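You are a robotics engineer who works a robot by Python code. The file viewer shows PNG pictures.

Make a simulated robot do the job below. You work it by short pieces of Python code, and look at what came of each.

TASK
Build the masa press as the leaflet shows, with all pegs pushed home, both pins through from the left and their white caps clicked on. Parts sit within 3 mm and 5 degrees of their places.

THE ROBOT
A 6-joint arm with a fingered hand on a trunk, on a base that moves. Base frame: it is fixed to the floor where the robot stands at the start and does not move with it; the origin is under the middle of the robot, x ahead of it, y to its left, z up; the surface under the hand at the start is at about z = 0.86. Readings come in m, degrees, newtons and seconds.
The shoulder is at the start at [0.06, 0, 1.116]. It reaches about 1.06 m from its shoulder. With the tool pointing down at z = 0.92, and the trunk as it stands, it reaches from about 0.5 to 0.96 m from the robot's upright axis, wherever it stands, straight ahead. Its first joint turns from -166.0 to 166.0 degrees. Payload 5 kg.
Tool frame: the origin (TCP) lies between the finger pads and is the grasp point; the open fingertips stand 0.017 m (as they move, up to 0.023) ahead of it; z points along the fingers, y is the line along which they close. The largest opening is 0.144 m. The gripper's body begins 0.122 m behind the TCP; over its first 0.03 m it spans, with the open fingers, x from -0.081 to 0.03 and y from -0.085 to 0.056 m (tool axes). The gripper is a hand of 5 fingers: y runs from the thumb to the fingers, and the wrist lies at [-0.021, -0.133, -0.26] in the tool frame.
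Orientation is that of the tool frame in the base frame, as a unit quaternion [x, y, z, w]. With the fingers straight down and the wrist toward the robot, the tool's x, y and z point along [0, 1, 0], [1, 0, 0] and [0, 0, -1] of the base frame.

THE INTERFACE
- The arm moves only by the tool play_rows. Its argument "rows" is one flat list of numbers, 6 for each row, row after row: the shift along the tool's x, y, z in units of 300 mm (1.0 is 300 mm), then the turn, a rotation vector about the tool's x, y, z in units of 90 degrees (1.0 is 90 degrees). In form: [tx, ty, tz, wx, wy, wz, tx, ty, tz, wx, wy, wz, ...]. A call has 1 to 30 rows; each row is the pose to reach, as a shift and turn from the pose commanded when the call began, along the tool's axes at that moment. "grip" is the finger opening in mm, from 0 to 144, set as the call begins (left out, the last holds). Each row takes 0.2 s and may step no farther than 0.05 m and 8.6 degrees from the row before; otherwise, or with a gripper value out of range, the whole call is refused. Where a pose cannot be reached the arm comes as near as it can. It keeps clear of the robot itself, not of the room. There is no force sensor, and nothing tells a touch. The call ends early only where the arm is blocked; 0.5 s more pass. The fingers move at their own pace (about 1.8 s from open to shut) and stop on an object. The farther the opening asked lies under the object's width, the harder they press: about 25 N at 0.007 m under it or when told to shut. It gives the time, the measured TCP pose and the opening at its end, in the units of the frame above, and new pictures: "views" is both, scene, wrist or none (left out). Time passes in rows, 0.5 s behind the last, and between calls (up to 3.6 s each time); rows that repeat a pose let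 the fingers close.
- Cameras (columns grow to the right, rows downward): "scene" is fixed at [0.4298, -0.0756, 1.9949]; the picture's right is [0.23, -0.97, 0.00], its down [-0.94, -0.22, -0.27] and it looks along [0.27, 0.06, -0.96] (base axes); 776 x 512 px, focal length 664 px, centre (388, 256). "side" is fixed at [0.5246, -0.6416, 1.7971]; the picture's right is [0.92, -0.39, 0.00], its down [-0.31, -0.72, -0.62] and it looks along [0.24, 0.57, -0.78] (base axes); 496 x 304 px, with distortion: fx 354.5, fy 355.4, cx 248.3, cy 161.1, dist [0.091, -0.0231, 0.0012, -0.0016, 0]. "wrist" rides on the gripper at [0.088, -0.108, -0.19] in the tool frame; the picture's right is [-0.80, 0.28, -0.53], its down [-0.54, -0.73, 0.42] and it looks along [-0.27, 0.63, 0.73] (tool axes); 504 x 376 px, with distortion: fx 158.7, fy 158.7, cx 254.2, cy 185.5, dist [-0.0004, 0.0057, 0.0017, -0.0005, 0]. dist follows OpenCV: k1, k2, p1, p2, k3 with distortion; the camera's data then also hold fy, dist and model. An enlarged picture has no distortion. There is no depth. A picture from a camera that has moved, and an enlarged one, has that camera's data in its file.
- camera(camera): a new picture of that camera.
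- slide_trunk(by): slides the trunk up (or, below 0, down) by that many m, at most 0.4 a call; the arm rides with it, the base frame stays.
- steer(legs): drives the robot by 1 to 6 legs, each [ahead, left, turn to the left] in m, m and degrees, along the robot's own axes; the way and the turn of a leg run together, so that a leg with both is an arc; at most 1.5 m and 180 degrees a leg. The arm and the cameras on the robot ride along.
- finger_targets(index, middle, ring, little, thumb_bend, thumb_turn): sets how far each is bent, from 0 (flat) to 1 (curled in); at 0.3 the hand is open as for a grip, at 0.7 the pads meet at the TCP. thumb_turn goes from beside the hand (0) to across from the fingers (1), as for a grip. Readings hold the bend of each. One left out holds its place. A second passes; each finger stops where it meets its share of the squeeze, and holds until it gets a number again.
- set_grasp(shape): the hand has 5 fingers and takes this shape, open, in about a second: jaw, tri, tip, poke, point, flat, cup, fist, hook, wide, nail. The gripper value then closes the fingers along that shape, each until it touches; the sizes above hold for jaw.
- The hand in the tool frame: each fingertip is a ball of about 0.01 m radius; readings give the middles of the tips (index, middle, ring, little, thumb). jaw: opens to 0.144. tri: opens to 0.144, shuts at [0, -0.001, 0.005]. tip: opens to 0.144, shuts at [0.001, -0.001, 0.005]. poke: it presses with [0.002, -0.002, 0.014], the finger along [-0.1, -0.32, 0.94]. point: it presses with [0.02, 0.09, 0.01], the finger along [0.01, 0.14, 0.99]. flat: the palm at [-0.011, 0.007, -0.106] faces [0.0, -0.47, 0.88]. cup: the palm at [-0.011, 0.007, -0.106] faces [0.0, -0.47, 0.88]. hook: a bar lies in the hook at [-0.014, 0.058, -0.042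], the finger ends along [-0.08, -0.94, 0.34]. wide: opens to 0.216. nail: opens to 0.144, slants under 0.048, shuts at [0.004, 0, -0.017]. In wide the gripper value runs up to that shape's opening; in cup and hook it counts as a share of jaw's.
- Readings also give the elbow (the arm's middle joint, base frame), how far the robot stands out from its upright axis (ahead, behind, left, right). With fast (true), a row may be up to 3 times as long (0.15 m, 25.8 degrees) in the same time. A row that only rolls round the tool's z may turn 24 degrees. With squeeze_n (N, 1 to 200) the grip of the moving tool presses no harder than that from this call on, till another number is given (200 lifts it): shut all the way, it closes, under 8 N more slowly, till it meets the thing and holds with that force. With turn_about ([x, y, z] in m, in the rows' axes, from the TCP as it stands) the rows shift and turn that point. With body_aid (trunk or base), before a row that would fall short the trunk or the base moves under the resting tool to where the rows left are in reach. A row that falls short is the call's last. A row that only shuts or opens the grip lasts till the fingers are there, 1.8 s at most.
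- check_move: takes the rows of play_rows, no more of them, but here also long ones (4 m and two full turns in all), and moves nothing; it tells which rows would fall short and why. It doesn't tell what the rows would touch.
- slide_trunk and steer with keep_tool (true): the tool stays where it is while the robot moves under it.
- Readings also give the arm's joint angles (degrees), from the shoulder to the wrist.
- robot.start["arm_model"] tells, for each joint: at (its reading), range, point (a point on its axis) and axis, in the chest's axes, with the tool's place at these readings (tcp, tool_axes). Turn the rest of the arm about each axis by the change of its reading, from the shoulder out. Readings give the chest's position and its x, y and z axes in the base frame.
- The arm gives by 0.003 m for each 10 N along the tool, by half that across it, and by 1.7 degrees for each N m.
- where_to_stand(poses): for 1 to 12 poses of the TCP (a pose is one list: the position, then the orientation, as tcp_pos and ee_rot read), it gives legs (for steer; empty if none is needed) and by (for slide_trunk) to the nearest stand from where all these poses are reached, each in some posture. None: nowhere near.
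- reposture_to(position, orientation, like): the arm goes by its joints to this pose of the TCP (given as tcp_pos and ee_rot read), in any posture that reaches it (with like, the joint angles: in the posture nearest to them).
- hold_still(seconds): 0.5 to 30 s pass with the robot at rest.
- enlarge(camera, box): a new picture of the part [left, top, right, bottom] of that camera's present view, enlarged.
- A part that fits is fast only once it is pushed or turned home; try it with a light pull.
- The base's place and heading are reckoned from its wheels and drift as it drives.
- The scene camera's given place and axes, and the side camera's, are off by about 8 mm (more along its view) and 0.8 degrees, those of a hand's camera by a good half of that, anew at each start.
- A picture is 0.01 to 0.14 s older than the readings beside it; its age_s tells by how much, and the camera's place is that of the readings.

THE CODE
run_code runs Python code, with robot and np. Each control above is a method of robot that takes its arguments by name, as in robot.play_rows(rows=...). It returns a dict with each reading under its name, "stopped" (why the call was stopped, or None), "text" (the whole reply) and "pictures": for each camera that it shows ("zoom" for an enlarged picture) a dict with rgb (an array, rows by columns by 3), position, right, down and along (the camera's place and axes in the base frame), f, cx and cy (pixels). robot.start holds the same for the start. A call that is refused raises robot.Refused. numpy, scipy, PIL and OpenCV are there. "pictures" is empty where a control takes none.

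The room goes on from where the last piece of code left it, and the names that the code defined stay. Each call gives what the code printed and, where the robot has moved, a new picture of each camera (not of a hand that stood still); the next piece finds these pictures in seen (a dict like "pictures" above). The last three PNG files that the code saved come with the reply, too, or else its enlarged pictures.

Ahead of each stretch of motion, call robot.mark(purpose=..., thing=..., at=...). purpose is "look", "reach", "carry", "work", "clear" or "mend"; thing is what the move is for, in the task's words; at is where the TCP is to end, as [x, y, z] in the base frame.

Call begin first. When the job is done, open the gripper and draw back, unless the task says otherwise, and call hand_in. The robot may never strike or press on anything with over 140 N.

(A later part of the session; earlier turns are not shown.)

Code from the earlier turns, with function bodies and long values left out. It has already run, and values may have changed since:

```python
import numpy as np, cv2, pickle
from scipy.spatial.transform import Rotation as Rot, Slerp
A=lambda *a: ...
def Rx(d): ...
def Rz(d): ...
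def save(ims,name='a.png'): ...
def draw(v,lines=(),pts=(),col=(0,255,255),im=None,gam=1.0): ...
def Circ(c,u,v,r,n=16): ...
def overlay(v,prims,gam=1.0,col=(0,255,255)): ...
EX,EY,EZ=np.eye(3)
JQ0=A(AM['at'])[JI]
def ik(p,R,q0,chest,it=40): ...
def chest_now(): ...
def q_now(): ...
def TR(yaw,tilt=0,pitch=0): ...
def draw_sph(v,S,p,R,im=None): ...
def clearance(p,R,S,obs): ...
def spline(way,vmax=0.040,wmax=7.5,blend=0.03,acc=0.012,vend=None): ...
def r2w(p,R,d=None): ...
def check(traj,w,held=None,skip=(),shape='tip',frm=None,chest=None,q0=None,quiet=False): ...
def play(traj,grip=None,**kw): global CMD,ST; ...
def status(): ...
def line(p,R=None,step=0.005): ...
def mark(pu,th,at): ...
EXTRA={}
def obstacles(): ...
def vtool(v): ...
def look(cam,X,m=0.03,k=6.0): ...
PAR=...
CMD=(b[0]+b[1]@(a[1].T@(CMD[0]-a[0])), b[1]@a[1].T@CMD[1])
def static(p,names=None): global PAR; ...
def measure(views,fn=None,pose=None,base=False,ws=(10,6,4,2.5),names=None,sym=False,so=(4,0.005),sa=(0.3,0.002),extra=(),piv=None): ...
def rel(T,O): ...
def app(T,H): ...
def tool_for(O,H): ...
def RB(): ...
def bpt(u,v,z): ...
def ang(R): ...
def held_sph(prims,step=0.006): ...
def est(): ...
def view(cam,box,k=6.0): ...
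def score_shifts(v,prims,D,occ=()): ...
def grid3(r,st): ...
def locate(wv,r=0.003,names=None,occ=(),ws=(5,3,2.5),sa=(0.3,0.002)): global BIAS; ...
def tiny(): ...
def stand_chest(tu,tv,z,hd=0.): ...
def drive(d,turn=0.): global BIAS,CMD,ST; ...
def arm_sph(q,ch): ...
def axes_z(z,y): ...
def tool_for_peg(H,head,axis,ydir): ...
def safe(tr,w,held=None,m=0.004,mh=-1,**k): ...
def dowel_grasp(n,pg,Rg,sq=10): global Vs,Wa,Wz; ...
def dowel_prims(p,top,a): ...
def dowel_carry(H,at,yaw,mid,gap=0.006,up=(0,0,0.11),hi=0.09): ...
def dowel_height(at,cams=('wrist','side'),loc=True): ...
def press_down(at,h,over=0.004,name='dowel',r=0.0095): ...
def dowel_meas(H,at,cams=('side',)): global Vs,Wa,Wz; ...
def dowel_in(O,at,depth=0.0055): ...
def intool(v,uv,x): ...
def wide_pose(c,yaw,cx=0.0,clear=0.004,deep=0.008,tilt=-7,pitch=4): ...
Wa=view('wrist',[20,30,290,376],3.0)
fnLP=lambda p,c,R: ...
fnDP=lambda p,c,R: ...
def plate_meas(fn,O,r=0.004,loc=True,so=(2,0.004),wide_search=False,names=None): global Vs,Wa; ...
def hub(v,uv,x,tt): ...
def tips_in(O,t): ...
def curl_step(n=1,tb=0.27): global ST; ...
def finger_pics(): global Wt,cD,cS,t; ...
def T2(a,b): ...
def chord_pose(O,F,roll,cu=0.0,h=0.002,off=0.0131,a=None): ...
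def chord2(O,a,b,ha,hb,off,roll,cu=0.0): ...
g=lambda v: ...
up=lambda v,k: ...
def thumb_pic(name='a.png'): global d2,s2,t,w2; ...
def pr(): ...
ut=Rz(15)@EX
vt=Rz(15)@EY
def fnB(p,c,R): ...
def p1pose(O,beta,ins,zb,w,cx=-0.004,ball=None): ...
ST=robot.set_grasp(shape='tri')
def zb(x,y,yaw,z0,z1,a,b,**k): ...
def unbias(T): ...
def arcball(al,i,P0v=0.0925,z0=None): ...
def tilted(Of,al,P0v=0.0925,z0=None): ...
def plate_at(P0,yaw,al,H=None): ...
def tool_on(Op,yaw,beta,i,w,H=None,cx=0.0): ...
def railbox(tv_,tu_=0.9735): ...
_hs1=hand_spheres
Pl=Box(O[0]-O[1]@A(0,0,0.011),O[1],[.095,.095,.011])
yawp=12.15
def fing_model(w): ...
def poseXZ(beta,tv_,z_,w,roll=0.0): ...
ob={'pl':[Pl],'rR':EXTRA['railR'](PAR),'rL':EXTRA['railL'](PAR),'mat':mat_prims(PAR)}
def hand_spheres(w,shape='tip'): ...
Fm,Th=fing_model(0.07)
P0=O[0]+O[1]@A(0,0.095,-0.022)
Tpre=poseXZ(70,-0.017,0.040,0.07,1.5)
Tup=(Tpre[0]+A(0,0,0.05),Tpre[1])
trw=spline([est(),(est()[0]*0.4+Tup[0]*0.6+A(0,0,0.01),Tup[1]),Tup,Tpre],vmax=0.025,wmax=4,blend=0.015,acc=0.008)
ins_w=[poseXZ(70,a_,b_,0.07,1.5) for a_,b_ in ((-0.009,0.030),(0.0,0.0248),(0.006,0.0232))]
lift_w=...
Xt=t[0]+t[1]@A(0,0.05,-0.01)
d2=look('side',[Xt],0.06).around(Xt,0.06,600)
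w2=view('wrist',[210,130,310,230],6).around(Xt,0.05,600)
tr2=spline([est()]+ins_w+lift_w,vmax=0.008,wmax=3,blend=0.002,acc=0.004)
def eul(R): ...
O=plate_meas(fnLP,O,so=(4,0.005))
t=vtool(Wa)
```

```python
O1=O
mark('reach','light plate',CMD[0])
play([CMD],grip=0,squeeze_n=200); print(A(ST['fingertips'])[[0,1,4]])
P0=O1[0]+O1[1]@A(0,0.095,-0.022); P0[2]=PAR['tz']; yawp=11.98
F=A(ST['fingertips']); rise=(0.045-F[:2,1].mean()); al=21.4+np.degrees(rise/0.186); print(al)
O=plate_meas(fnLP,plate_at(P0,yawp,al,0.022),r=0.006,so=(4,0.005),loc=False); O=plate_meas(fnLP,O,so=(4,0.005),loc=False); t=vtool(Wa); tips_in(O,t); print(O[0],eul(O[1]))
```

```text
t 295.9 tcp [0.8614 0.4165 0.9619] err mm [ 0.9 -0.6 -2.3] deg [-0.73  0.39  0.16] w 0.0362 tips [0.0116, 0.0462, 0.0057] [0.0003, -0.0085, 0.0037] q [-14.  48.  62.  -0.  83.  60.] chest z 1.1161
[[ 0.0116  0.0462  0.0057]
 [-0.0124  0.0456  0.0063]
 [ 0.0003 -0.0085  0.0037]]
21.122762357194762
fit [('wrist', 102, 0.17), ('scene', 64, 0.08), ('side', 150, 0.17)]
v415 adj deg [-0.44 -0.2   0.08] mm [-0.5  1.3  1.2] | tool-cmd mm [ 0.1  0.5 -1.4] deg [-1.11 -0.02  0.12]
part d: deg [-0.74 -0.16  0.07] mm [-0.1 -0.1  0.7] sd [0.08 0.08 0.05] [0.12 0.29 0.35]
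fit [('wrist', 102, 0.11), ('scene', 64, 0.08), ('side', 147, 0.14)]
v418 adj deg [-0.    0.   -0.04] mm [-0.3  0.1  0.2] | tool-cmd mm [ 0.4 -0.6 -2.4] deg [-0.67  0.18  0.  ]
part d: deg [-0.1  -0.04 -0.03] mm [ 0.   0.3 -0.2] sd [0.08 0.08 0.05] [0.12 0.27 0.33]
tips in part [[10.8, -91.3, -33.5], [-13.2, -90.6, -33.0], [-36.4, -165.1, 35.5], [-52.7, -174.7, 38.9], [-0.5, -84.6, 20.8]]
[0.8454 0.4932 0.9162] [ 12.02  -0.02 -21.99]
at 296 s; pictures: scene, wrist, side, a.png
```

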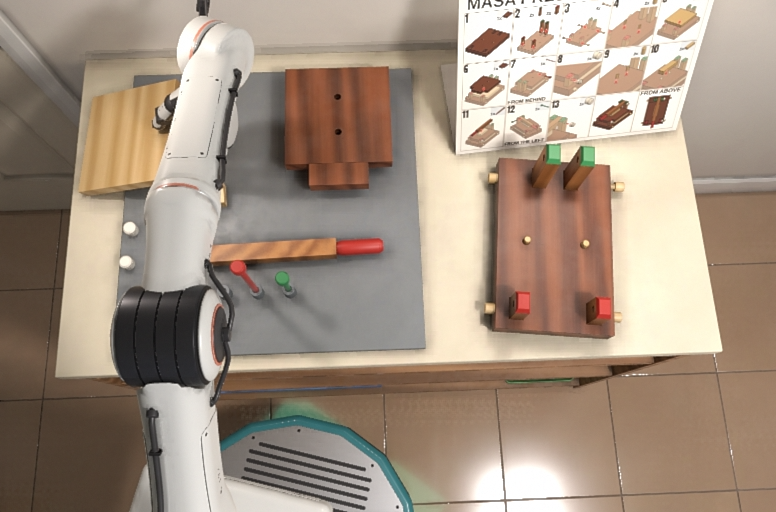

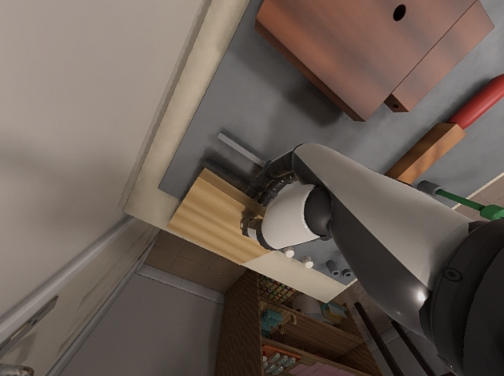

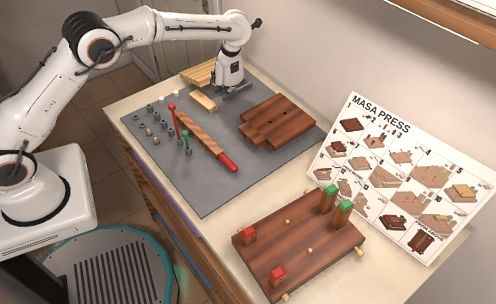

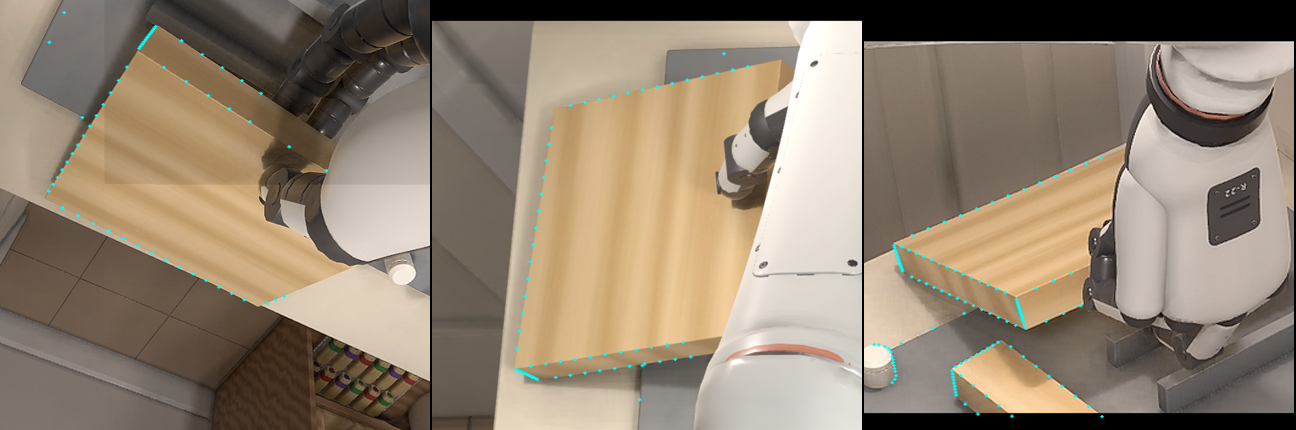

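```python
ST=robot.hold_still(seconds=0.7); status(); print(A(ST['fingertips'])[[0,1,4]])
F=A(ST['fingertips']); rise=(0.045-F[:2,1].mean()); al=21.4+np.degrees(rise/0.186); print(al)
O=plate_meas(fnLP,plate_at(P0,yawp,al,0.022),r=0.006,so=(4,0.005),loc=False); O=plate_meas(fnLP,O,so=(4,0.005),loc=False); t=vtool(Wa); tips_in(O,t); print(O[0],eul(O[1]))
```

```text
t 297.0 tcp [0.8614 0.4155 0.962 ] err mm [ 0.9 -1.6 -2.2] deg [-0.73  0.39  0.16] w 0.0327 tips [0.0115, 0.0389, 0.0047] [0.0003, 0.002, -0.0002] q [-14.  48.  63.  -0.  83.  60.] chest z 1.1161
[[ 0.0115  0.0389  0.0047]
 [-0.0127  0.0386  0.0053]
 [ 0.0003  0.002  -0.0002]]
23.3252614083697
fit [('wrist', 103, 0.1), ('scene', 65, 0.08), ('side', 145, 0.13)]
v421 adj deg [ 0.01 -0.07 -0.03] mm [-0.9  0.3  0.4] | tool-cmd mm [-0.3 -0.4 -2.2] deg [-0.66  0.1   0.02]
part d: deg [ 0.4   0.04 -0.17] mm [-0.2 -0.2  0.7] sd [0.08 0.07 0.05] [0.11 0.27 0.32]
fit [('wrist', 103, 0.11), ('scene', 65, 0.11), ('side', 146, 0.14)]
v424 adj deg [-0.   -0.07 -0.03] mm [-0.9  0.3  0.4] | tool-cmd mm [-0.2 -0.4 -2.2] deg [-0.67  0.11  0.02]
part d: deg [ 0.01 -0.01 -0.  ] mm [-0.6  0.   0.6] sd [0.08 0.07 0.05] [0.11 0.26 0.32]
tips in part [[10.9, -90.8, -28.7], [-13.3, -90.2, -28.6], [-35.3, -177.8, 31.9], [-52.4, -185.8, 33.2], [-0.4, -90.4, 8.4]]
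[0.8449 0.494  0.9174] [ 11.8   -0.05 -22.92]
at 297 s; pictures: scene, wrist, side, a.png
```

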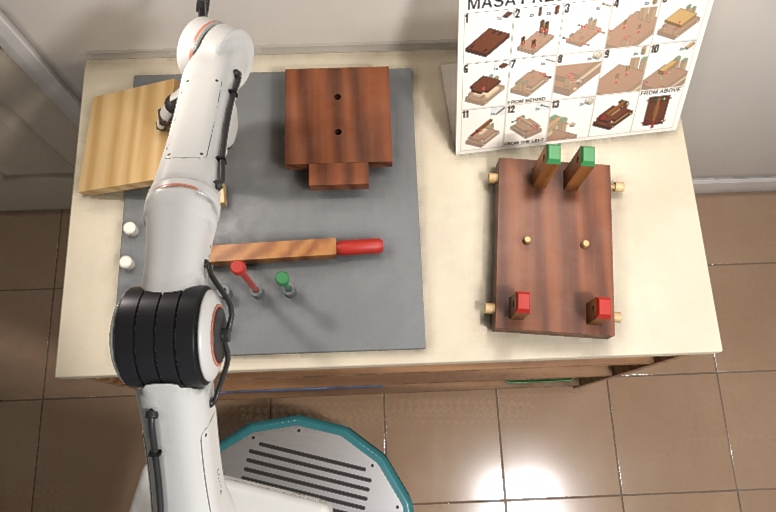

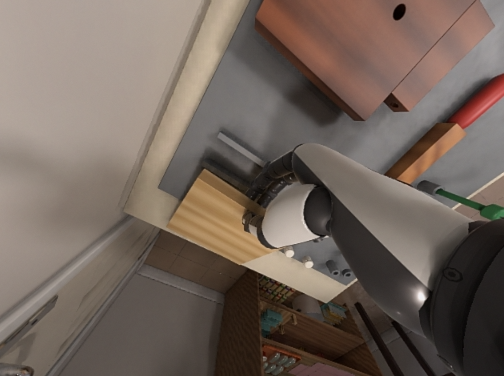

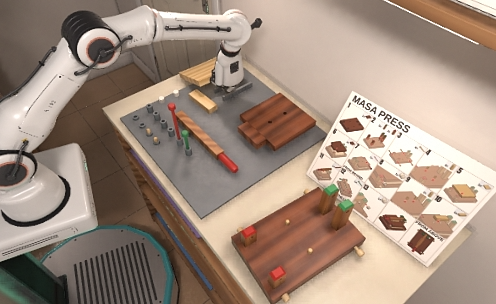

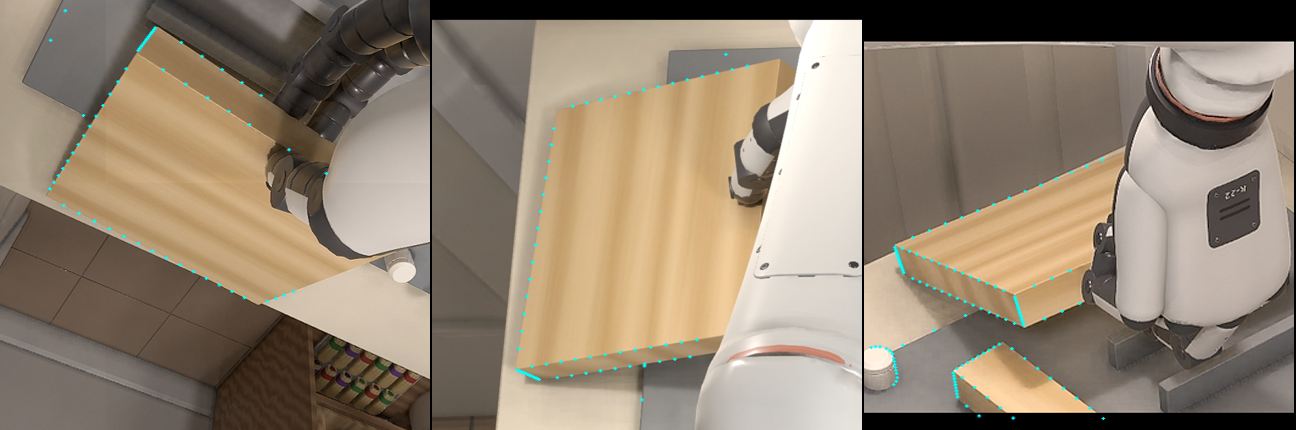

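```python
H=rel(est(),O) if False else rel(t,O)
P0=O[0]+O[1]@A(0,0.095,-0.022); print(P0@ut,P0@vt,P0[2]); P0[2]=PAR['tz']; yawp=11.85
ch=r2w(*chest_now())
for al in (68,72,76):
  for du,dv in ((0,-0.03),(-0.03,-0.035),(-0.05,-0.04)):
    Tt=tool_for(plate_at(P0+ut*du+vt*dv,yawp,al,0.0214),H); q,e=ik(*Tt,q_now(),ch,150); print(al,du,dv,np.round(q),round(e,4),np.round(Tt[0],3))
S2=look('scene',[P0+vt*0.03],0.12,k=4)
pts=[S2.onplane((x,y),A(0,0,PAR['tz']),EZ) for x,y in ((0,0),)]
im=draw(S2,lines=[(ut*0.8+vt*tv_+EZ*PAR['tz'],ut*1.08+vt*tv_+EZ*PAR['tz']) for tv_ in (0.36,0.37,0.38)])
save([im],'a.png')
```

```text
0.9484418409798591 0.3372440556775 0.8601315400099924
68 0 -0.03 [-38.  73.   2. -76. 144.  56.] 0.0404 [0.844 0.503 1.043]
68 -0.03 -0.035 [-39.  67.  13. -77. 141.  56.] 0.0002 [0.816 0.491 1.043]
68 -0.05 -0.04 [-39.  53.  38. -64. 124.  72.] 0.0 [0.798 0.481 1.043]
72 0 -0.03 [-40.  74.   2. -79. 146.  57.] 0.0546 [0.841 0.516 1.046]
72 -0.03 -0.035 [-41.  76.   2. -89. 155.  47.] 0.0295 [0.814 0.503 1.046]
72 -0.05 -0.04 [-41.  60.  25. -76. 136.  64.] 0.0 [0.796 0.493 1.046]
76 0 -0.03 [-42.  74.   2. -82. 147.  58.] 0.0679 [0.839 0.529 1.047]
76 -0.03 -0.035 [-43.  74.   2. -88. 152.  52.] 0.0461 [0.811 0.516 1.047]
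76 -0.05 -0.04 [-43.  71.   6. -97. 157.  44.] 0.0811 [0.793 0.506 1.047]
at 297 s; pictures: a.png
```

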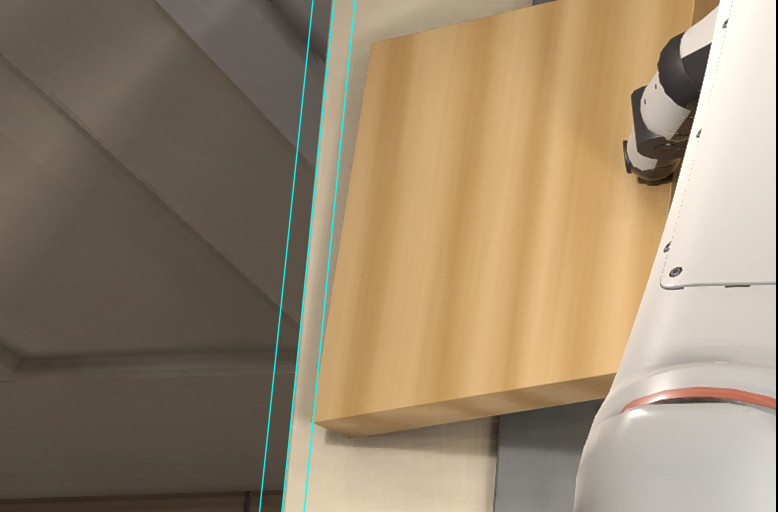

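```python
for al in (58,60,62,64,66):
  for du,dv in ((0,-0.045),(-0.008,-0.05)):
    o=[]
    for dz in (0,0.055):
        Tt=tool_for(plate_at(P0+ut*du+vt*dv,yawp,al,0.0214),H); q,e=ik(*Tt,q_now(),(ch[0]+EZ*dz,ch[1]),150); o.append((np.round(q).tolist(),round(e,4)))
    print(al,du,dv,o)
print(ang(H[1]),H[0], 90-np.degrees(np.arccos(-t[1][2,2])))
tiny()
```

```text
58 0 -0.045 [([-31.0, 59.0, 28.0, -54.0, 120.0, 67.0], np.float64(0.0)), ([-31.0, 57.0, 39.0, -47.0, 107.0, 76.0], np.float64(0.0))]
58 -0.008 -0.05 [([-31.0, 55.0, 36.0, -51.0, 115.0, 70.0], np.float64(0.0)), ([-31.0, 54.0, 44.0, -45.0, 104.0, 78.0], np.float64(0.0))]
60 0 -0.045 [([-33.0, 63.0, 20.0, -60.0, 128.0, 63.0], np.float64(0.0)), ([-33.0, 59.0, 35.0, -51.0, 111.0, 75.0], np.float64(0.0))]
60 -0.008 -0.05 [([-32.0, 57.0, 31.0, -55.0, 120.0, 68.0], np.float64(0.0)), ([-32.0, 56.0, 41.0, -49.0, 108.0, 77.0], np.float64(0.0))]
62 0 -0.045 [([-34.0, 63.0, 20.0, -62.0, 128.0, 64.0], np.float64(0.0054)), ([-34.0, 62.0, 29.0, -55.0, 116.0, 72.0], np.float64(0.0))]
62 -0.008 -0.05 [([-34.0, 61.0, 24.0, -61.0, 126.0, 65.0], np.float64(0.0)), ([-34.0, 58.0, 37.0, -52.0, 112.0, 76.0], np.float64(0.0))]
64 0 -0.045 [([-35.0, 71.0, 5.0, -73.0, 141.0, 53.0], np.float64(0.1023)), ([-35.0, 66.0, 22.0, -61.0, 123.0, 68.0], np.float64(0.0))]
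64 -0.008 -0.05 [([-35.0, 68.0, 12.0, -70.0, 137.0, 57.0], np.float64(0.0032)), ([-35.0, 61.0, 32.0, -57.0, 116.0, 74.0], np.float64(0.0))]
66 0 -0.045 [([-36.0, 59.0, 29.0, -59.0, 122.0, 72.0], np.float64(0.0228)), ([-36.0, 72.0, 12.0, -67.0, 131.0, 63.0], np.float64(0.0291))]
66 -0.008 -0.05 [([-36.0, 66.0, 16.0, -68.0, 133.0, 61.0], np.float64(0.0432)), ([-36.0, 64.0, 26.0, -62.0, 122.0, 70.0], np.float64(0.0))]
[98.27  0.28  0.04] [ 0.001  -0.0026  0.0905] 31.185243025896114
at 297 s; pictures: none, as the robot has not moved
```

```python
BIAS=(t[0]-CMD[0],t[1]@CMD[1].T)
al0=22.92; Ts=[]
for al in (28,34,40,46,52,56,60):
    s=min(1,(al-al0)/(56-al0)); Ts.append(tool_for(plate_at(P0+s*(ut*-0.007+vt*-0.049),yawp,al,0.0214),H))
trw=spline([est()]+Ts,vmax=0.013,wmax=3,blend=0.004,acc=0.004)
safe(trw,0.03,shape='tri',frm=est())
mark('carry','light plate',Ts[-1][0])
play([unbias(T) for T in trw]); print(A(ST['fingertips'])[[0,1,4]])
P1=P0+ut*-0.007+vt*-0.049
F=A(ST['fingertips']); al=60+np.degrees((0.0387-F[:2,1].mean())/0.186)
O=plate_meas(fnLP,plate_at(P1,yawp,al,0.0214),r=0.006,so=(4,0.005)); O=plate_meas(fnLP,O,so=(4,0.005)); t=vtool(Wa); tips_in(O,t); print(O[0],eul(O[1]))
X=O[0]+O[1]@A(0,0.095,-0.022); print(X@ut,X@vt,X[2])
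```

```text
rows 16 | hand [('railR', 27, 0), ('railL', 29, 0)] | held [] | ik bad [] | q end [-32.  58.  30. -56. 121.  68.] max dq [1. 2. 4. 5. 4. 2.] min|q5| 82.0
t 300.6 tcp [0.8492 0.4575 1.037 ] err mm [ 1.6 -1.3 -1.2] deg [-0.61  0.21 -0.02] w 0.0328 tips [0.0115, 0.0389, 0.0047] [0.0003, 0.002, -0.0002] q [-32.  58.  30. -56. 121.  68.] chest z 1.1151
[[ 0.0115  0.0389  0.0047]
 [-0.0127  0.0386  0.0053]
 [ 0.0003  0.002  -0.0002]]
fit [('wrist', 286, 0.24)]
v428 adj deg [ 0.35  0.03 -0.06] mm [1.6 0.6 2. ] | tool-cmd mm [ 1.4  0.2 -0.3] deg [-0.32  0.14 -0.04]
coarse [ 2.  3. -1.]
fit [('wrist', 340, 0.23), ('scene', 92, 0.24), ('side', 124, 0.27)]
v428 adj deg [ 0.38 -0.02 -0.04] mm [1.3 0.5 2.1] | tool-cmd mm [ 1.1  0.1 -0.2] deg [-0.3   0.1  -0.02]
part d: deg [-0.93 -0.32 -1.27] mm [ 0.6 -2.9  1.4] sd [0.05 0.06 0.06] [0.1  0.13 0.2 ]
fit [('wrist', 286, 0.24)]
v431 adj deg [ 0.02 -0.01 -0.  ] mm [ 0.  -0.   0.1] | tool-cmd mm [ 1.4  0.2 -0.1] deg [-0.31  0.13 -0.05]
fit [('wrist', 341, 0.22), ('scene', 92, 0.28), ('side', 123, 0.23)]
v431 adj deg [ 0.04 -0.05  0.02] mm [-0.3 -0.2  0.1] | tool-cmd mm [ 1.1  0.1 -0.1] deg [-0.29  0.09 -0.02]
part d: deg [-0.   -0.01 -0.01] mm [ 0.  -0.   0.1] sd [0.05 0.06 0.06] [0.1  0.13 0.2 ]
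tips in part [[11.4, -91.1, -28.7], [-12.8, -90.8, -29.0], [-36.0, -183.5, 27.1], [-51.3, -189.9, 28.3], [-0.6, -91.7, 8.3]]
[0.8434 0.4938 0.9534] [ 10.58  -0.14 -60.97]
0.944733776113855 0.28545592188799906 0.8596255137423792
at 301 s; pictures: scene, wrist, side, a.png
```

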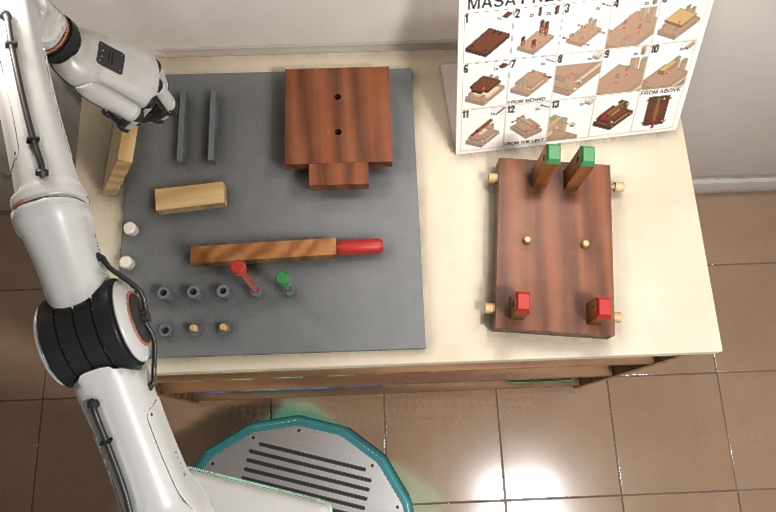

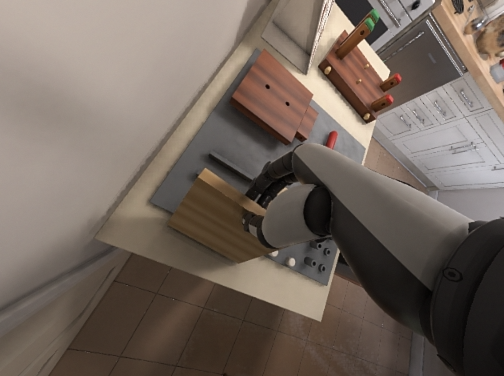

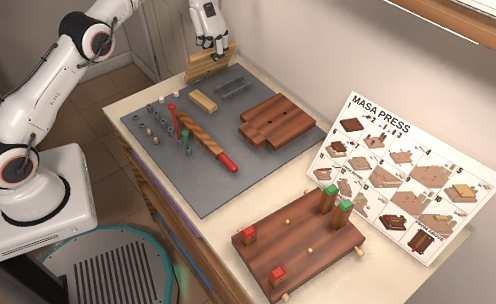

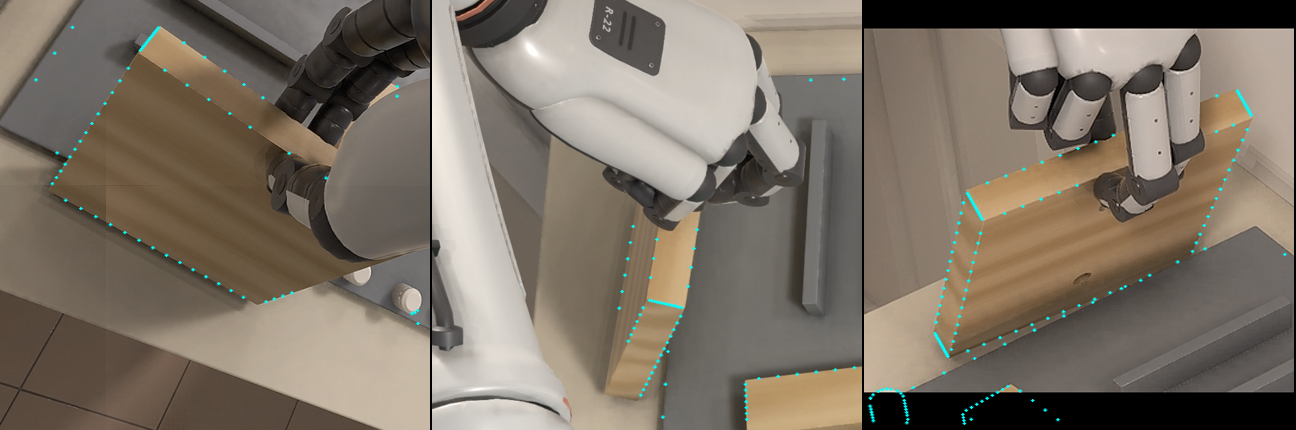

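```python
dn=O[1]@EY; Oa=O
mark('mend','light plate',CMD[0]+dn*0.008)
play([CMD,CMD,CMD]+line(CMD[0]+dn*0.008,step=0.003),grip=0,squeeze_n=2.5); print(A(ST['fingertips'])[[0,1,4]])
O=plate_meas(fnLP,O,r=0.006,so=(4,0.005)); O=plate_meas(fnLP,O,so=(4,0.005)); t=vtool(Wa); tips_in(O,t); print(O[0],eul(O[1]))
X=O[0]+O[1]@A(0,0.095,-0.022); print(X@ut,X@vt,X[2])
```

```text
t 302.2 tcp [0.8468 0.4626 1.0311] err mm [-0.1 -0.  -0.1] deg [-0.28  0.34  0.1 ] w 0.0326 tips [0.0126, 0.0408, 0.0044] [0.0003, -0.0063, 0.0032] q [-32.  58.  30. -55. 119.  69.] chest z 1.1151
[[ 0.0126  0.0408  0.0044]
 [-0.0122  0.0412  0.0053]
 [ 0.0003 -0.0063  0.0032]]
fit [('wrist', 271, 0.25)]
v434 adj deg [-0.19  0.07 -0.01] mm [-0.6  0.3 -1.3] | tool-cmd mm [ 0.8  0.5 -1.5] deg [-0.49  0.2  -0.06]
fit [('wrist', 320, 0.24), ('scene', 95, 0.26), ('side', 122, 0.26)]
v434 adj deg [-0.13  0.04 -0.01] mm [-0.7  0.1 -1.1] | tool-cmd mm [ 0.8  0.3 -1.2] deg [-0.43  0.18 -0.06]
part d: deg [0.27 0.05 0.02] mm [ 0.1 -0.4  0.7] sd [0.05 0.06 0.06] [0.1  0.13 0.2 ]
fit [('wrist', 268, 0.26)]
v437 adj deg [ 0.01 -0.01  0.02] mm [ 0.1 -0.   0.1] | tool-cmd mm [ 0.9  0.5 -1.3] deg [-0.48  0.19 -0.04]
fit [('wrist', 320, 0.23), ('scene', 95, 0.28), ('side', 122, 0.23)]
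v437 adj deg [ 0.03 -0.03  0.03] mm [-0.1 -0.2  0.2] | tool-cmd mm [ 0.8  0.3 -1.3] deg [-0.46  0.17 -0.03]
part d: deg [ 0.02  0.   -0.02] mm [ 0.  -0.1  0.2] sd [0.05 0.06 0.06] [0.1  0.13 0.2 ]
tips in part [[12.2, -82.5, -29.8], [-12.6, -82.1, -30.9], [-36.1, -167.8, 29.3], [-52.3, -175.6, 32.9], [-1.2, -77.9, 16.7]]
[0.8435 0.4933 0.9532] [ 10.57  -0.14 -60.67]
0.9447638499389294 0.28544093207936316 0.8596465361750875
at 307 s; pictures: scene, wrist, side, a.png
```

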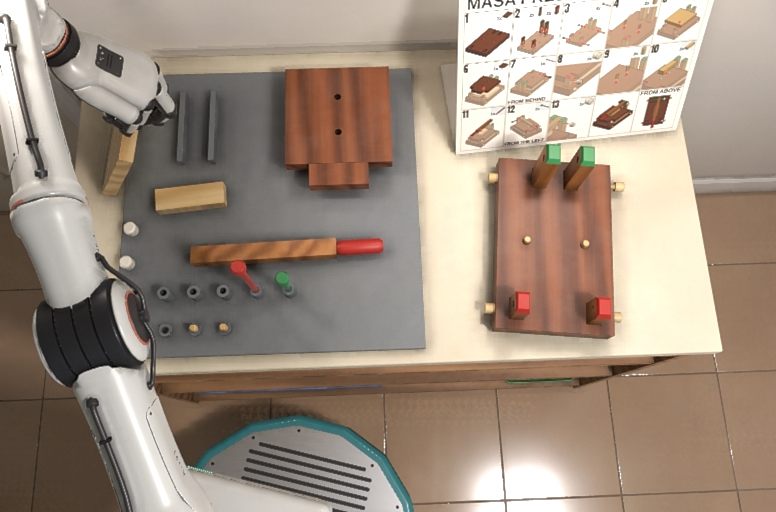

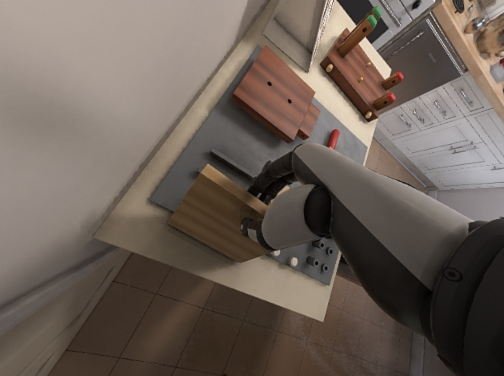

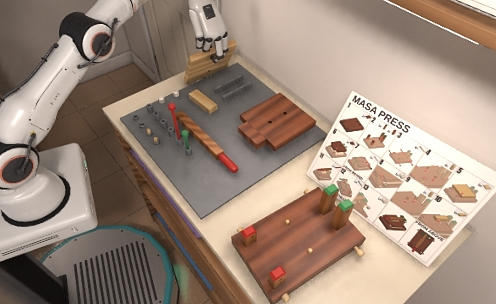

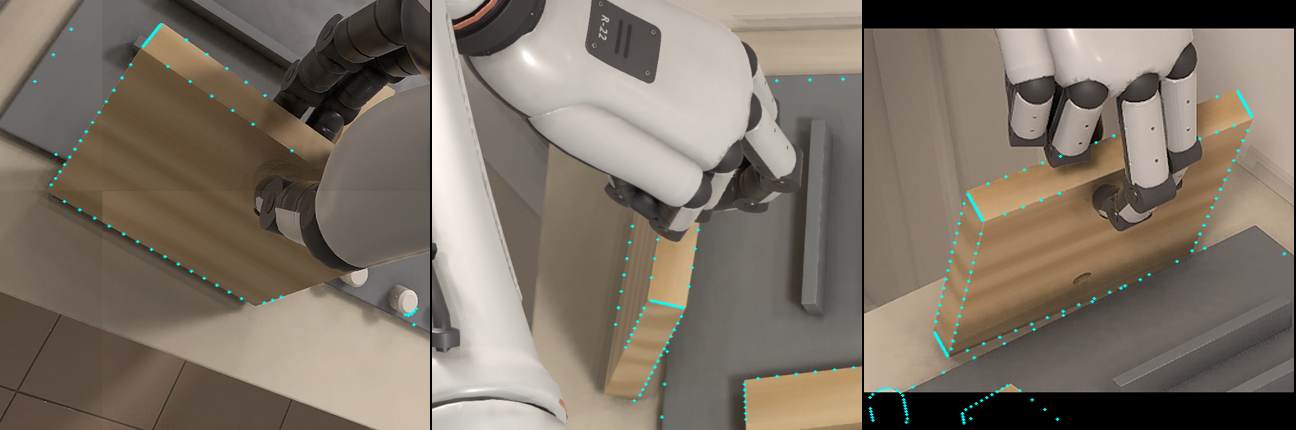

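```python
mark('mend','light plate',CMD[0]+dn*0.0075)
play(line(CMD[0]+dn*0.0075,step=0.003))
play([CMD]*5,grip=0,squeeze_n=200); print(A(ST['fingertips'])[[0,1,4]])
O=plate_meas(fnLP,O,r=0.006,so=(4,0.005)); O=plate_meas(fnLP,O,so=(4,0.005)); t=vtool(Wa); tips_in(O,t); print(O[0],eul(O[1]))
X=O[0]+O[1]@A(0,0.095,-0.022); print(X@ut,X@vt,X[2])
D2=look('side',[O[0]],0.13,k=6); pts=[O[0]+O[1]@A(0,s*0.05,-0.022) for s in(-1,1)]
save([overlay(D2,[Circ(p_,O[1][:,1],O[1][:,0],0.0065) for p_ in pts]+fnLP(PAR,*O),0.6)],'b.png')
```

```text
t 308.3 tcp [0.8483 0.4671 1.023 ] err mm [ 2.1  0.9 -1.7] deg [-0.39  0.35 -0.01] w 0.0338 tips [0.0123, 0.0419, 0.0051] [0.0003, -0.0063, 0.0032] q [-33.  59.  30. -54. 119.  69.] chest z 1.115
t 309.6 tcp [0.8484 0.4673 1.0228] err mm [ 2.2  1.1 -1.9] deg [-0.38  0.24 -0.03] w 0.0288 tips [0.0123, 0.0376, 0.0053] [-0.0007, 0.0005, 0.0014] q [-33.  58.  30. -54. 119.  69.] chest z 1.115
[[ 0.0123  0.0376  0.0053]
 [-0.0123  0.0382  0.0048]
 [-0.0007  0.0005  0.0014]]
fit [('wrist', 253, 0.22)]
v440 adj deg [ 0.04 -0.07  0.06] mm [0.8 0.5 0.4] | tool-cmd mm [ 1.8  0.9 -0.9] deg [-0.44  0.12  0.02]
fit [('wrist', 302, 0.23), ('scene', 107, 0.29), ('side', 120, 0.28)]
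v440 adj deg [ 0.04 -0.05  0.05] mm [0.9 0.2 0.2] | tool-cmd mm [ 1.8  0.7 -1.1] deg [-0.44  0.14  0.01]
part d: deg [-0.65 -0.14  0.01] mm [-0.2  0.1  0.4] sd [0.05 0.06 0.06] [0.1  0.13 0.2 ]
fit [('wrist', 252, 0.22)]
v443 adj deg [ 0.01 -0.    0.  ] mm [-0. -0.  0.] | tool-cmd mm [ 1.8  0.9 -0.9] deg [-0.43  0.12  0.02]
fit [('wrist', 301, 0.22), ('scene', 101, 0.27), ('side', 122, 0.26)]
v443 adj deg [-0.    0.02 -0.  ] mm [ 0.  -0.2 -0.1] | tool-cmd mm [ 1.8  0.7 -1.1] deg [-0.44  0.14  0.02]
part d: deg [0.01 0.02 0.  ] mm [-0.1  0.  -0.1] sd [0.05 0.06 0.06] [0.1  0.13 0.2 ]
tips in part [[12.9, -73.7, -28.5], [-11.6, -74.7, -29.6], [-35.7, -166.8, 26.3], [-51.6, -174.2, 26.8], [-0.9, -73.5, 8.5]]
[0.8432 0.4944 0.9536] [ 10.58  -0.14 -61.31]
0.9447313398336742 0.2855264991039539 0.859696045075298
at 310 s; pictures: scene, wrist, side, a.png, b.png
```

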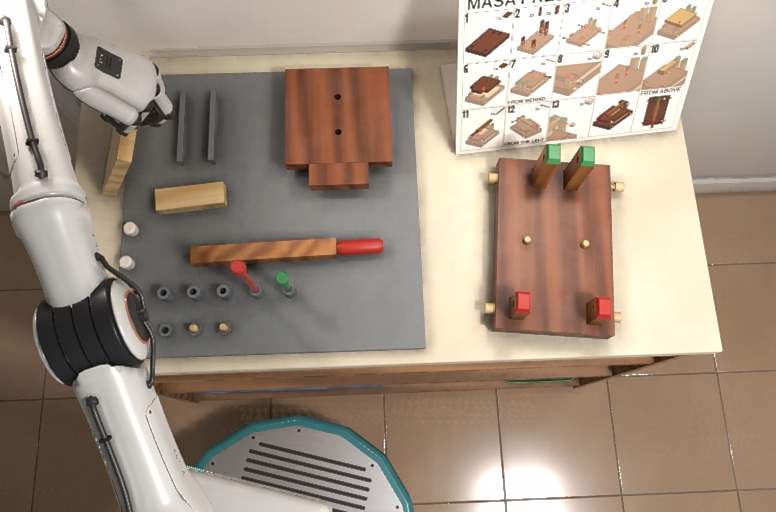

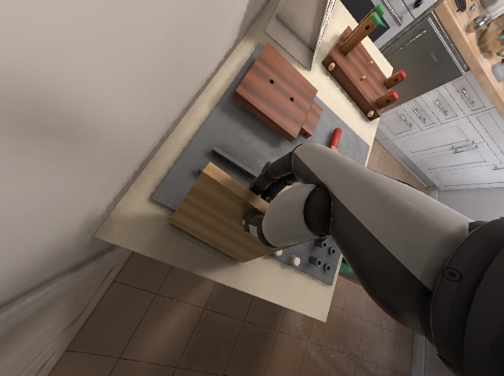

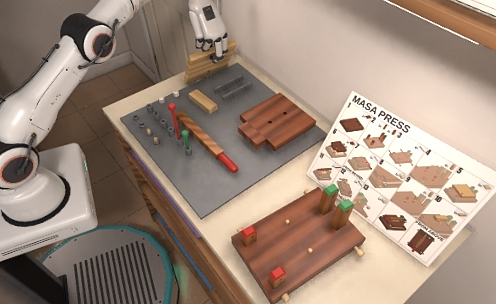

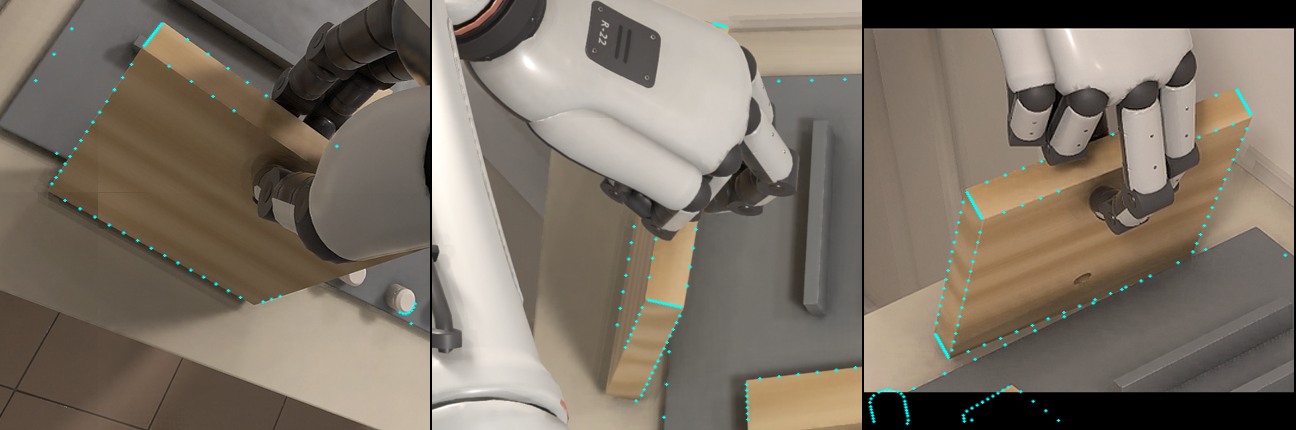

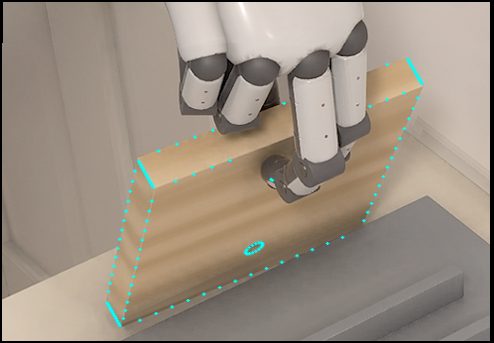

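```python
H=rel(t,O); Hlp=H; print(H[0],ang(H[1]))
```

```text
[0.0011 0.0004 0.0753] [96.72  1.68  0.41]
at 310 s; pictures: none, as the robot has not moved
```

```python
byaw=PAR['b_yaw']
def ikbest(T,ch,seeds=None):
    best=None
    for q0 in (seeds or [JQ0,A(0,50,60,0,80,80),A(0,50,60,0,80,-80),A(-20,50,60,60,80,100),A(20,50,60,-60,80,-100),A(0,50,60,0,60,160)]):
        q,e=ik(A(T[0]),T[1],q0,ch,80)
        if e<1e-3:
            m=min(q[2]-2,abs(q[4])*1.5,172-abs(q[5])+20,164-abs(q[3]),164-abs(q[4]),147-q[2]+10)
            if best is None or m>best[0]: best=(m,q)
    return best
def heldT(a): # pin/cap in the tip pinch, picked with tilt a
    R=TR(0,a); return (A(0,0,0.005),R.T@axes_z(-EZ,R[:,1]))
Pb=bpt(0,0.095,0)
KEY={}
KEY['lp65']=[tool_for(plate_at(Pb,byaw,65,0.0214),H)]
KEY['lp8']=[tool_for(plate_at(Pb,byaw,8,0.0214),H)]
tg=A(PAR['dp_x'],PAR['dp_y'],PAR['dp_z1'])-Rz(15)@A(0.116,0,0.012)
KEY['tongue']=[(tg,TR(-75))]; KEY['tongueUp']=[(tg+A(0.04,0,0.23),TR(-75))]
KEY['tongPl']=[(bpt(-0.116,0,0.065),TR(byaw-90))]; KEY['tongPlUp']=[(bpt(0.0,0,0.24),TR(byaw-90))]
for n in ('cap1','cap2'): KEY[n]=[(A(PAR[n+'_x'],PAR[n+'_y'],0.884),TR(y,55)) for y in (0,30,60,90)]
KEY['capR']=[tool_for_peg(heldT(55),bpt(-0.12,-0.11,0.035),RB()[:,1],RB()[:,0])]
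KEY['capG']=[tool_for_peg(heldT(55),bpt(0.12,-0.075,0.086),RB()[:,1],RB()[:,0])]
KEY['rpin']=[(A(PAR['rpin_x'],PAR['rpin_y'],1.046),TR(y,-48)) for y in (-72,-58,-40)]
KEY['rpin0']=[tool_for_peg(heldT(-48),bpt(-0.12,0.27,0.035),-RB()[:,1],RB()[:,0])]
KEY['rpin1']=[tool_for_peg(heldT(-48),bpt(-0.12,0.09,0.035),-RB()[:,1],RB()[:,0])]
KEY['gpin0']=[tool_for_peg(heldT(-48),bpt(0.12,0.15,0.086),-RB()[:,1],RB()[:,0])]
KEY['gpin1']=[tool_for_peg(heldT(-48),bpt(0.12,0.05,0.086),-RB()[:,1],RB()[:,0])]
KEY['blk']=[(A(PAR['k_x'],PAR['k_y'],0.888),TR(20))]; KEY['blkPl']=[(bpt(0,0,0.065),TR(byaw+s)) for s in(-90,90)]
KEY['d3']=[(A(PAR['d3_x'],PAR['d3_y'],0.893),TR(y,20)) for y in(10,40)]
for tu,tv in ((0.13,-0.30),(0.165,-0.30),(0.165,-0.22),(0.13,-0.22),(0.165,-0.14)):
    ch_=stand_chest(tu,tv,1.116); o=[]
    for k,Ls in KEY.items():
        b=[ikbest(T,ch_) for T in Ls]; b=[x for x in b if x]; o.append('%s:%s'%(k,int(max(x[0] for x in b)) if b else 'X'))
    print(tu,tv,' '.join(o))
tiny()
```

```text
0.13 -0.3 lp65:63 lp8:59 tongue:45 tongueUp:X tongPl:32 tongPlUp:66 cap1:52 cap2:62 capR:46 capG:72 rpin:31 rpin0:33 rpin1:15 gpin0:62 gpin1:57 blk:60 blkPl:54 d3:67
0.165 -0.3 lp65:56 lp8:62 tongue:58 tongueUp:X tongPl:26 tongPlUp:61 cap1:59 cap2:67 capR:42 capG:74 rpin:29 rpin0:28 rpin1:X gpin0:55 gpin1:49 blk:57 blkPl:47 d3:64
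0.165 -0.22 lp65:60 lp8:49 tongue:68 tongueUp:29 tongPl:29 tongPlUp:63 cap1:60 cap2:60 capR:57 capG:63 rpin:26 rpin0:20 rpin1:X gpin0:52 gpin1:49 blk:45 blkPl:50 d3:48
0.13 -0.22 lp65:67 lp8:45 tongue:58 tongueUp:X tongPl:35 tongPlUp:70 cap1:61 cap2:60 capR:60 capG:55 rpin:29 rpin0:25 rpin1:12 gpin0:59 gpin1:57 blk:47 blkPl:57 d3:52
0.165 -0.14 lp65:66 lp8:16 tongue:76 tongueUp:42 tongPl:34 tongPlUp:68 cap1:63 cap2:71 capR:74 capG:38 rpin:22 rpin0:13 rpin1:X gpin0:51 gpin1:46 blk:33 blkPl:55 d3:35
at 310 s; pictures: none, as the robot has not moved
```

```python
BIAS=(t[0]-CMD[0],t[1]@CMD[1].T)
def held_plate(H,fn,droop=0,piv=A(0,0.02,0.004)):
    M=Rx(-droop); Hh=(M@(H[0]-piv)+piv,M@H[1]); return held_sph(fn(PAR,*Hh))
e0=est(); print((e0[1]@held_plate(H,fnLP,15)[:,:3].T).T.min(0),(e0[1]@held_plate(H,fnLP,0)[:,:3].T).T.min(0))
Rd=Rz(byaw-10.58)@e0[1]
Td=(ut*0.825+vt*0.06+EZ*1.165,Rd)
way=[(e0[0]+A(0,0,0.022)-vt*0.004-ut*0.006,e0[1]),(e0[0]+A(0,0,0.065)-vt*0.035-ut*0.035,e0[1]),(e0[0]+A(0,0,0.115)-vt*0.10-ut*0.085,Rd),Td]
trw=spline([e0]+way,vmax=0.022,blend=0.012,acc=0.004)
for dr in (0,15): check(trw,0.03,held_plate(H,fnLP,dr),shape='tri',frm=e0)
Qs=check(trw,0.03,shape='tri',frm=e0,quiet=True)[0]; print(np.round(Qs[:,2]))
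```

```text
[-0.0979 -0.0492 -0.1778] [-0.1063 -0.0533 -0.1638]
rows 18 | hand [] | held [('table', 1, 0), ('mat', 3, 0)] | ik bad [] | q end [-20.  23.  68. -51. 111.  63.] max dq [1. 4. 5. 1. 1. 1.] min|q5| 111.0
rows 18 | hand [] | held [('table', -13, 0), ('mat', -5, 1), ('blk', 15, 5), ('railL', 32, 6)] | ik bad [] | q end [-20.  23.  68. -51. 111.  63.] max dq [1. 4. 5. 1. 1. 1.] min|q5| 111.0
[30. 29. 30. 31. 34. 39. 43. 48. 52. 55. 58. 61. 63. 65. 66. 67. 67. 68. 68.]
at 310 s; pictures: none, as the robot has not moved
```

```python
mark('carry','light plate',Td[0])
play([unbias(T) for T in trw]); print(A(ST['fingertips'])[[0,1,4]])
def hang_meas(fn,H,piv=A(0,0.02,0.004),rng=np.arange(-4,25,1.0),loc=True,ext=0.12):
    global Wa,Vs,t
    e=est(); O=app(e,H); Wa=view('wrist',[60,60,330,330],3.5); Vs=[look('scene',[O[0]],ext+0.05,k=4),look('side',[O[0]],ext+0.05,k=5)]
    if loc: locate([Wa],r=0.004,occ=fn(PAR,*O))
    e=vtool(Wa); D=grid3(0.003,0.0015); best=None
    for dr in rng:
        M=Rx(-dr); Oc=app(e,(M@(H[0]-piv)+piv,M@H[1])); s=sum(score_shifts(v,fn(PAR,*Oc),D) for v in [Wa]+Vs)
        if best is None or s.max()>best[0]: best=(s.max(),dr,(Oc[0]+D[s.argmax()],Oc[1]))
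    print('droop',best[1]); O=measure([Wa]+Vs,fn,best[2],ws=(8,5,3,2.5),so=(4,0.005)); t=vtool(Wa)
    save([overlay(v.around(O[0],0.16,430),static(PAR)+fn(PAR,*O),0.8) for v in [Wa]+Vs],'a.png'); tips_in(O,t); print(O[0],eul(O[1])); return O,rel(t,O)
O,H=hang_meas(fnLP,H); print(H[0],ang(H[1]))
```

```text
t 313.4 tcp [0.7812 0.2729 1.1681] err mm [1.7 2.2 2. ] deg [-0.53  0.37 -0.03] w 0.028 tips [0.0123, 0.0376, 0.0053] [0.0011, -0.0005, 0.0022] q [-20.  23.  68. -52. 112.  63.] chest z 1.1151
[[ 0.0123  0.0376  0.0053]
 [-0.0119  0.0372  0.005 ]
 [ 0.0011 -0.0005  0.0022]]
fit [('wrist', 839, 0.26)]
v447 adj deg [-0.18  0.14 -0.05] mm [-0.3  1.   2.8] | tool-cmd mm [1.5 1.7 1.7] deg [-0.62  0.28 -0.03]
droop 6.0
fit [('wrist', 852, 0.22), ('scene', 178, 0.26), ('side', 197, 0.19)]
v447 adj deg [-0.18  0.12 -0.04] mm [-0.5  1.   2.7] | tool-cmd mm [1.3 1.8 1.7] deg [-0.63  0.26 -0.02]
part d: deg [-0.15  0.2   0.04] mm [-0.4 -0.7  0.7] sd [0.04 0.04 0.05] [0.06 0.1  0.16]
tips in part [[12.8, -72.9, -29.0], [-11.4, -73.5, -29.2], [-36.0, -171.1, 15.6], [-51.9, -178.5, 15.3], [0.7, -75.7, 8.8]]
[0.7775 0.2943 1.0925] [  9.22   0.1  -67.58]
[0.001  0.0075 0.078 ] [90.62  1.53  0.56]
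at 313 s; pictures: scene, wrist, side, a.png
```

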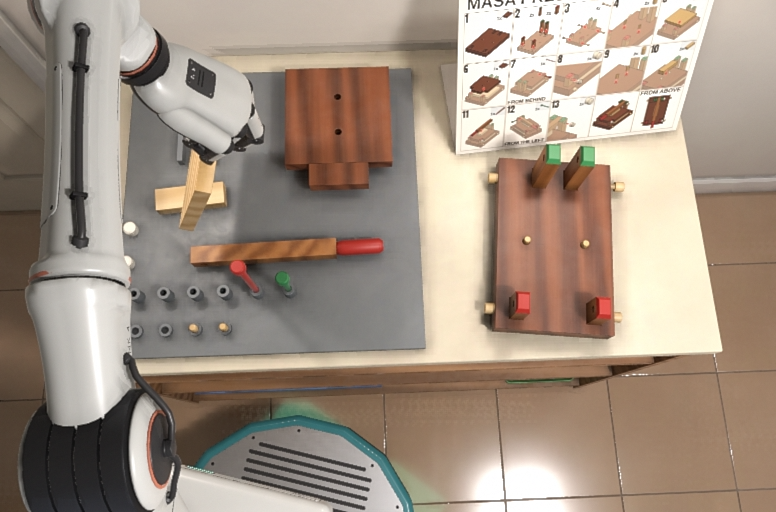

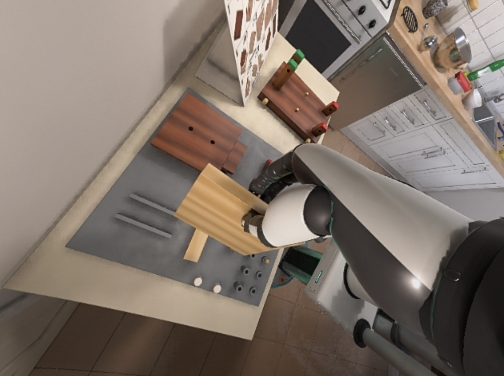

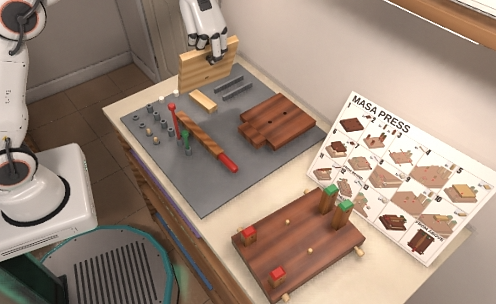

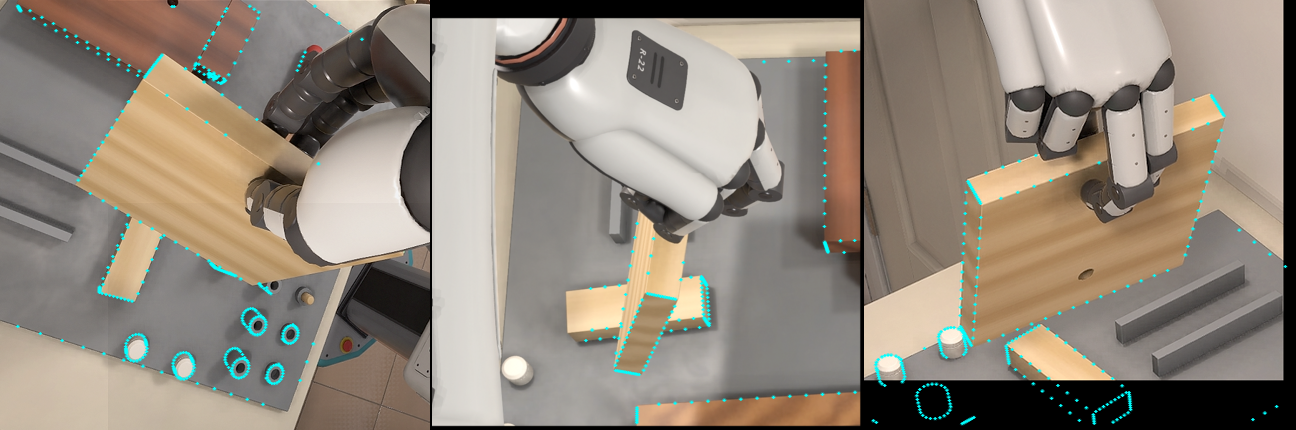

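```python
c0=r2w(*chest_now())[0]; d=stand_chest(0.128,-0.265,0)[0]-A(c0[0],c0[1],0); print(c0@ut,c0@vt,d)
obs=obstacles(); hs=np.vstack([hand_spheres(0.03,'tri'),held_plate(H,fnLP,0),held_plate(H,fnLP,8)]); asph=arm_sph(q_now(),r2w(*chest_now())); best={}
for s in np.linspace(0,1,30):
    for k,v in clearance(t[0]+d*s,t[1],hs,obs).items(): best[k]=min(best.get(k,9),v)
    for k,v in clearance(d*s,np.eye(3),asph,obs).items(): best['arm_'+k]=min(best.get('arm_'+k,9),v)
print(sorted((round(v*1000),k) for k,v in best.items())[:5])
assert min(best.values())>0.02
mark('carry','light plate',t[0]+d)
drive(d); print(A(ST['fingertips'])[[0,1,4]])
```

```text
0.16561059649619844 0.05053079052244019 [ 0.0453 -0.3145  0.    ]
[(50, 'gpin'), (54, 'rpin'), (73, 'dp'), (93, 'lev'), (97, 'blk')]
None [0.1894, -0.2197, 0.5] [ 0.1433  0.091  -0.    ]
chest [0.1469 0.0917 1.1151] [ 0.1895 -0.2196  1.1166] [0.0194 0.3746]
t 315.8 tcp [ 0.8252 -0.0342  1.167 ] err mm [4.1 2.4 0.9] deg [-0.64  0.29 -0.05] w 0.028 tips [0.0123, 0.0376, 0.0053] [0.0011, -0.0005, 0.0022] q [-20.  23.  68. -52. 112.  63.] chest z 1.1166
[[ 0.0123  0.0376  0.0053]
 [-0.0119  0.0372  0.005 ]
 [ 0.0011 -0.0005  0.0022]]
at 316 s; pictures: scene, wrist, side
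```

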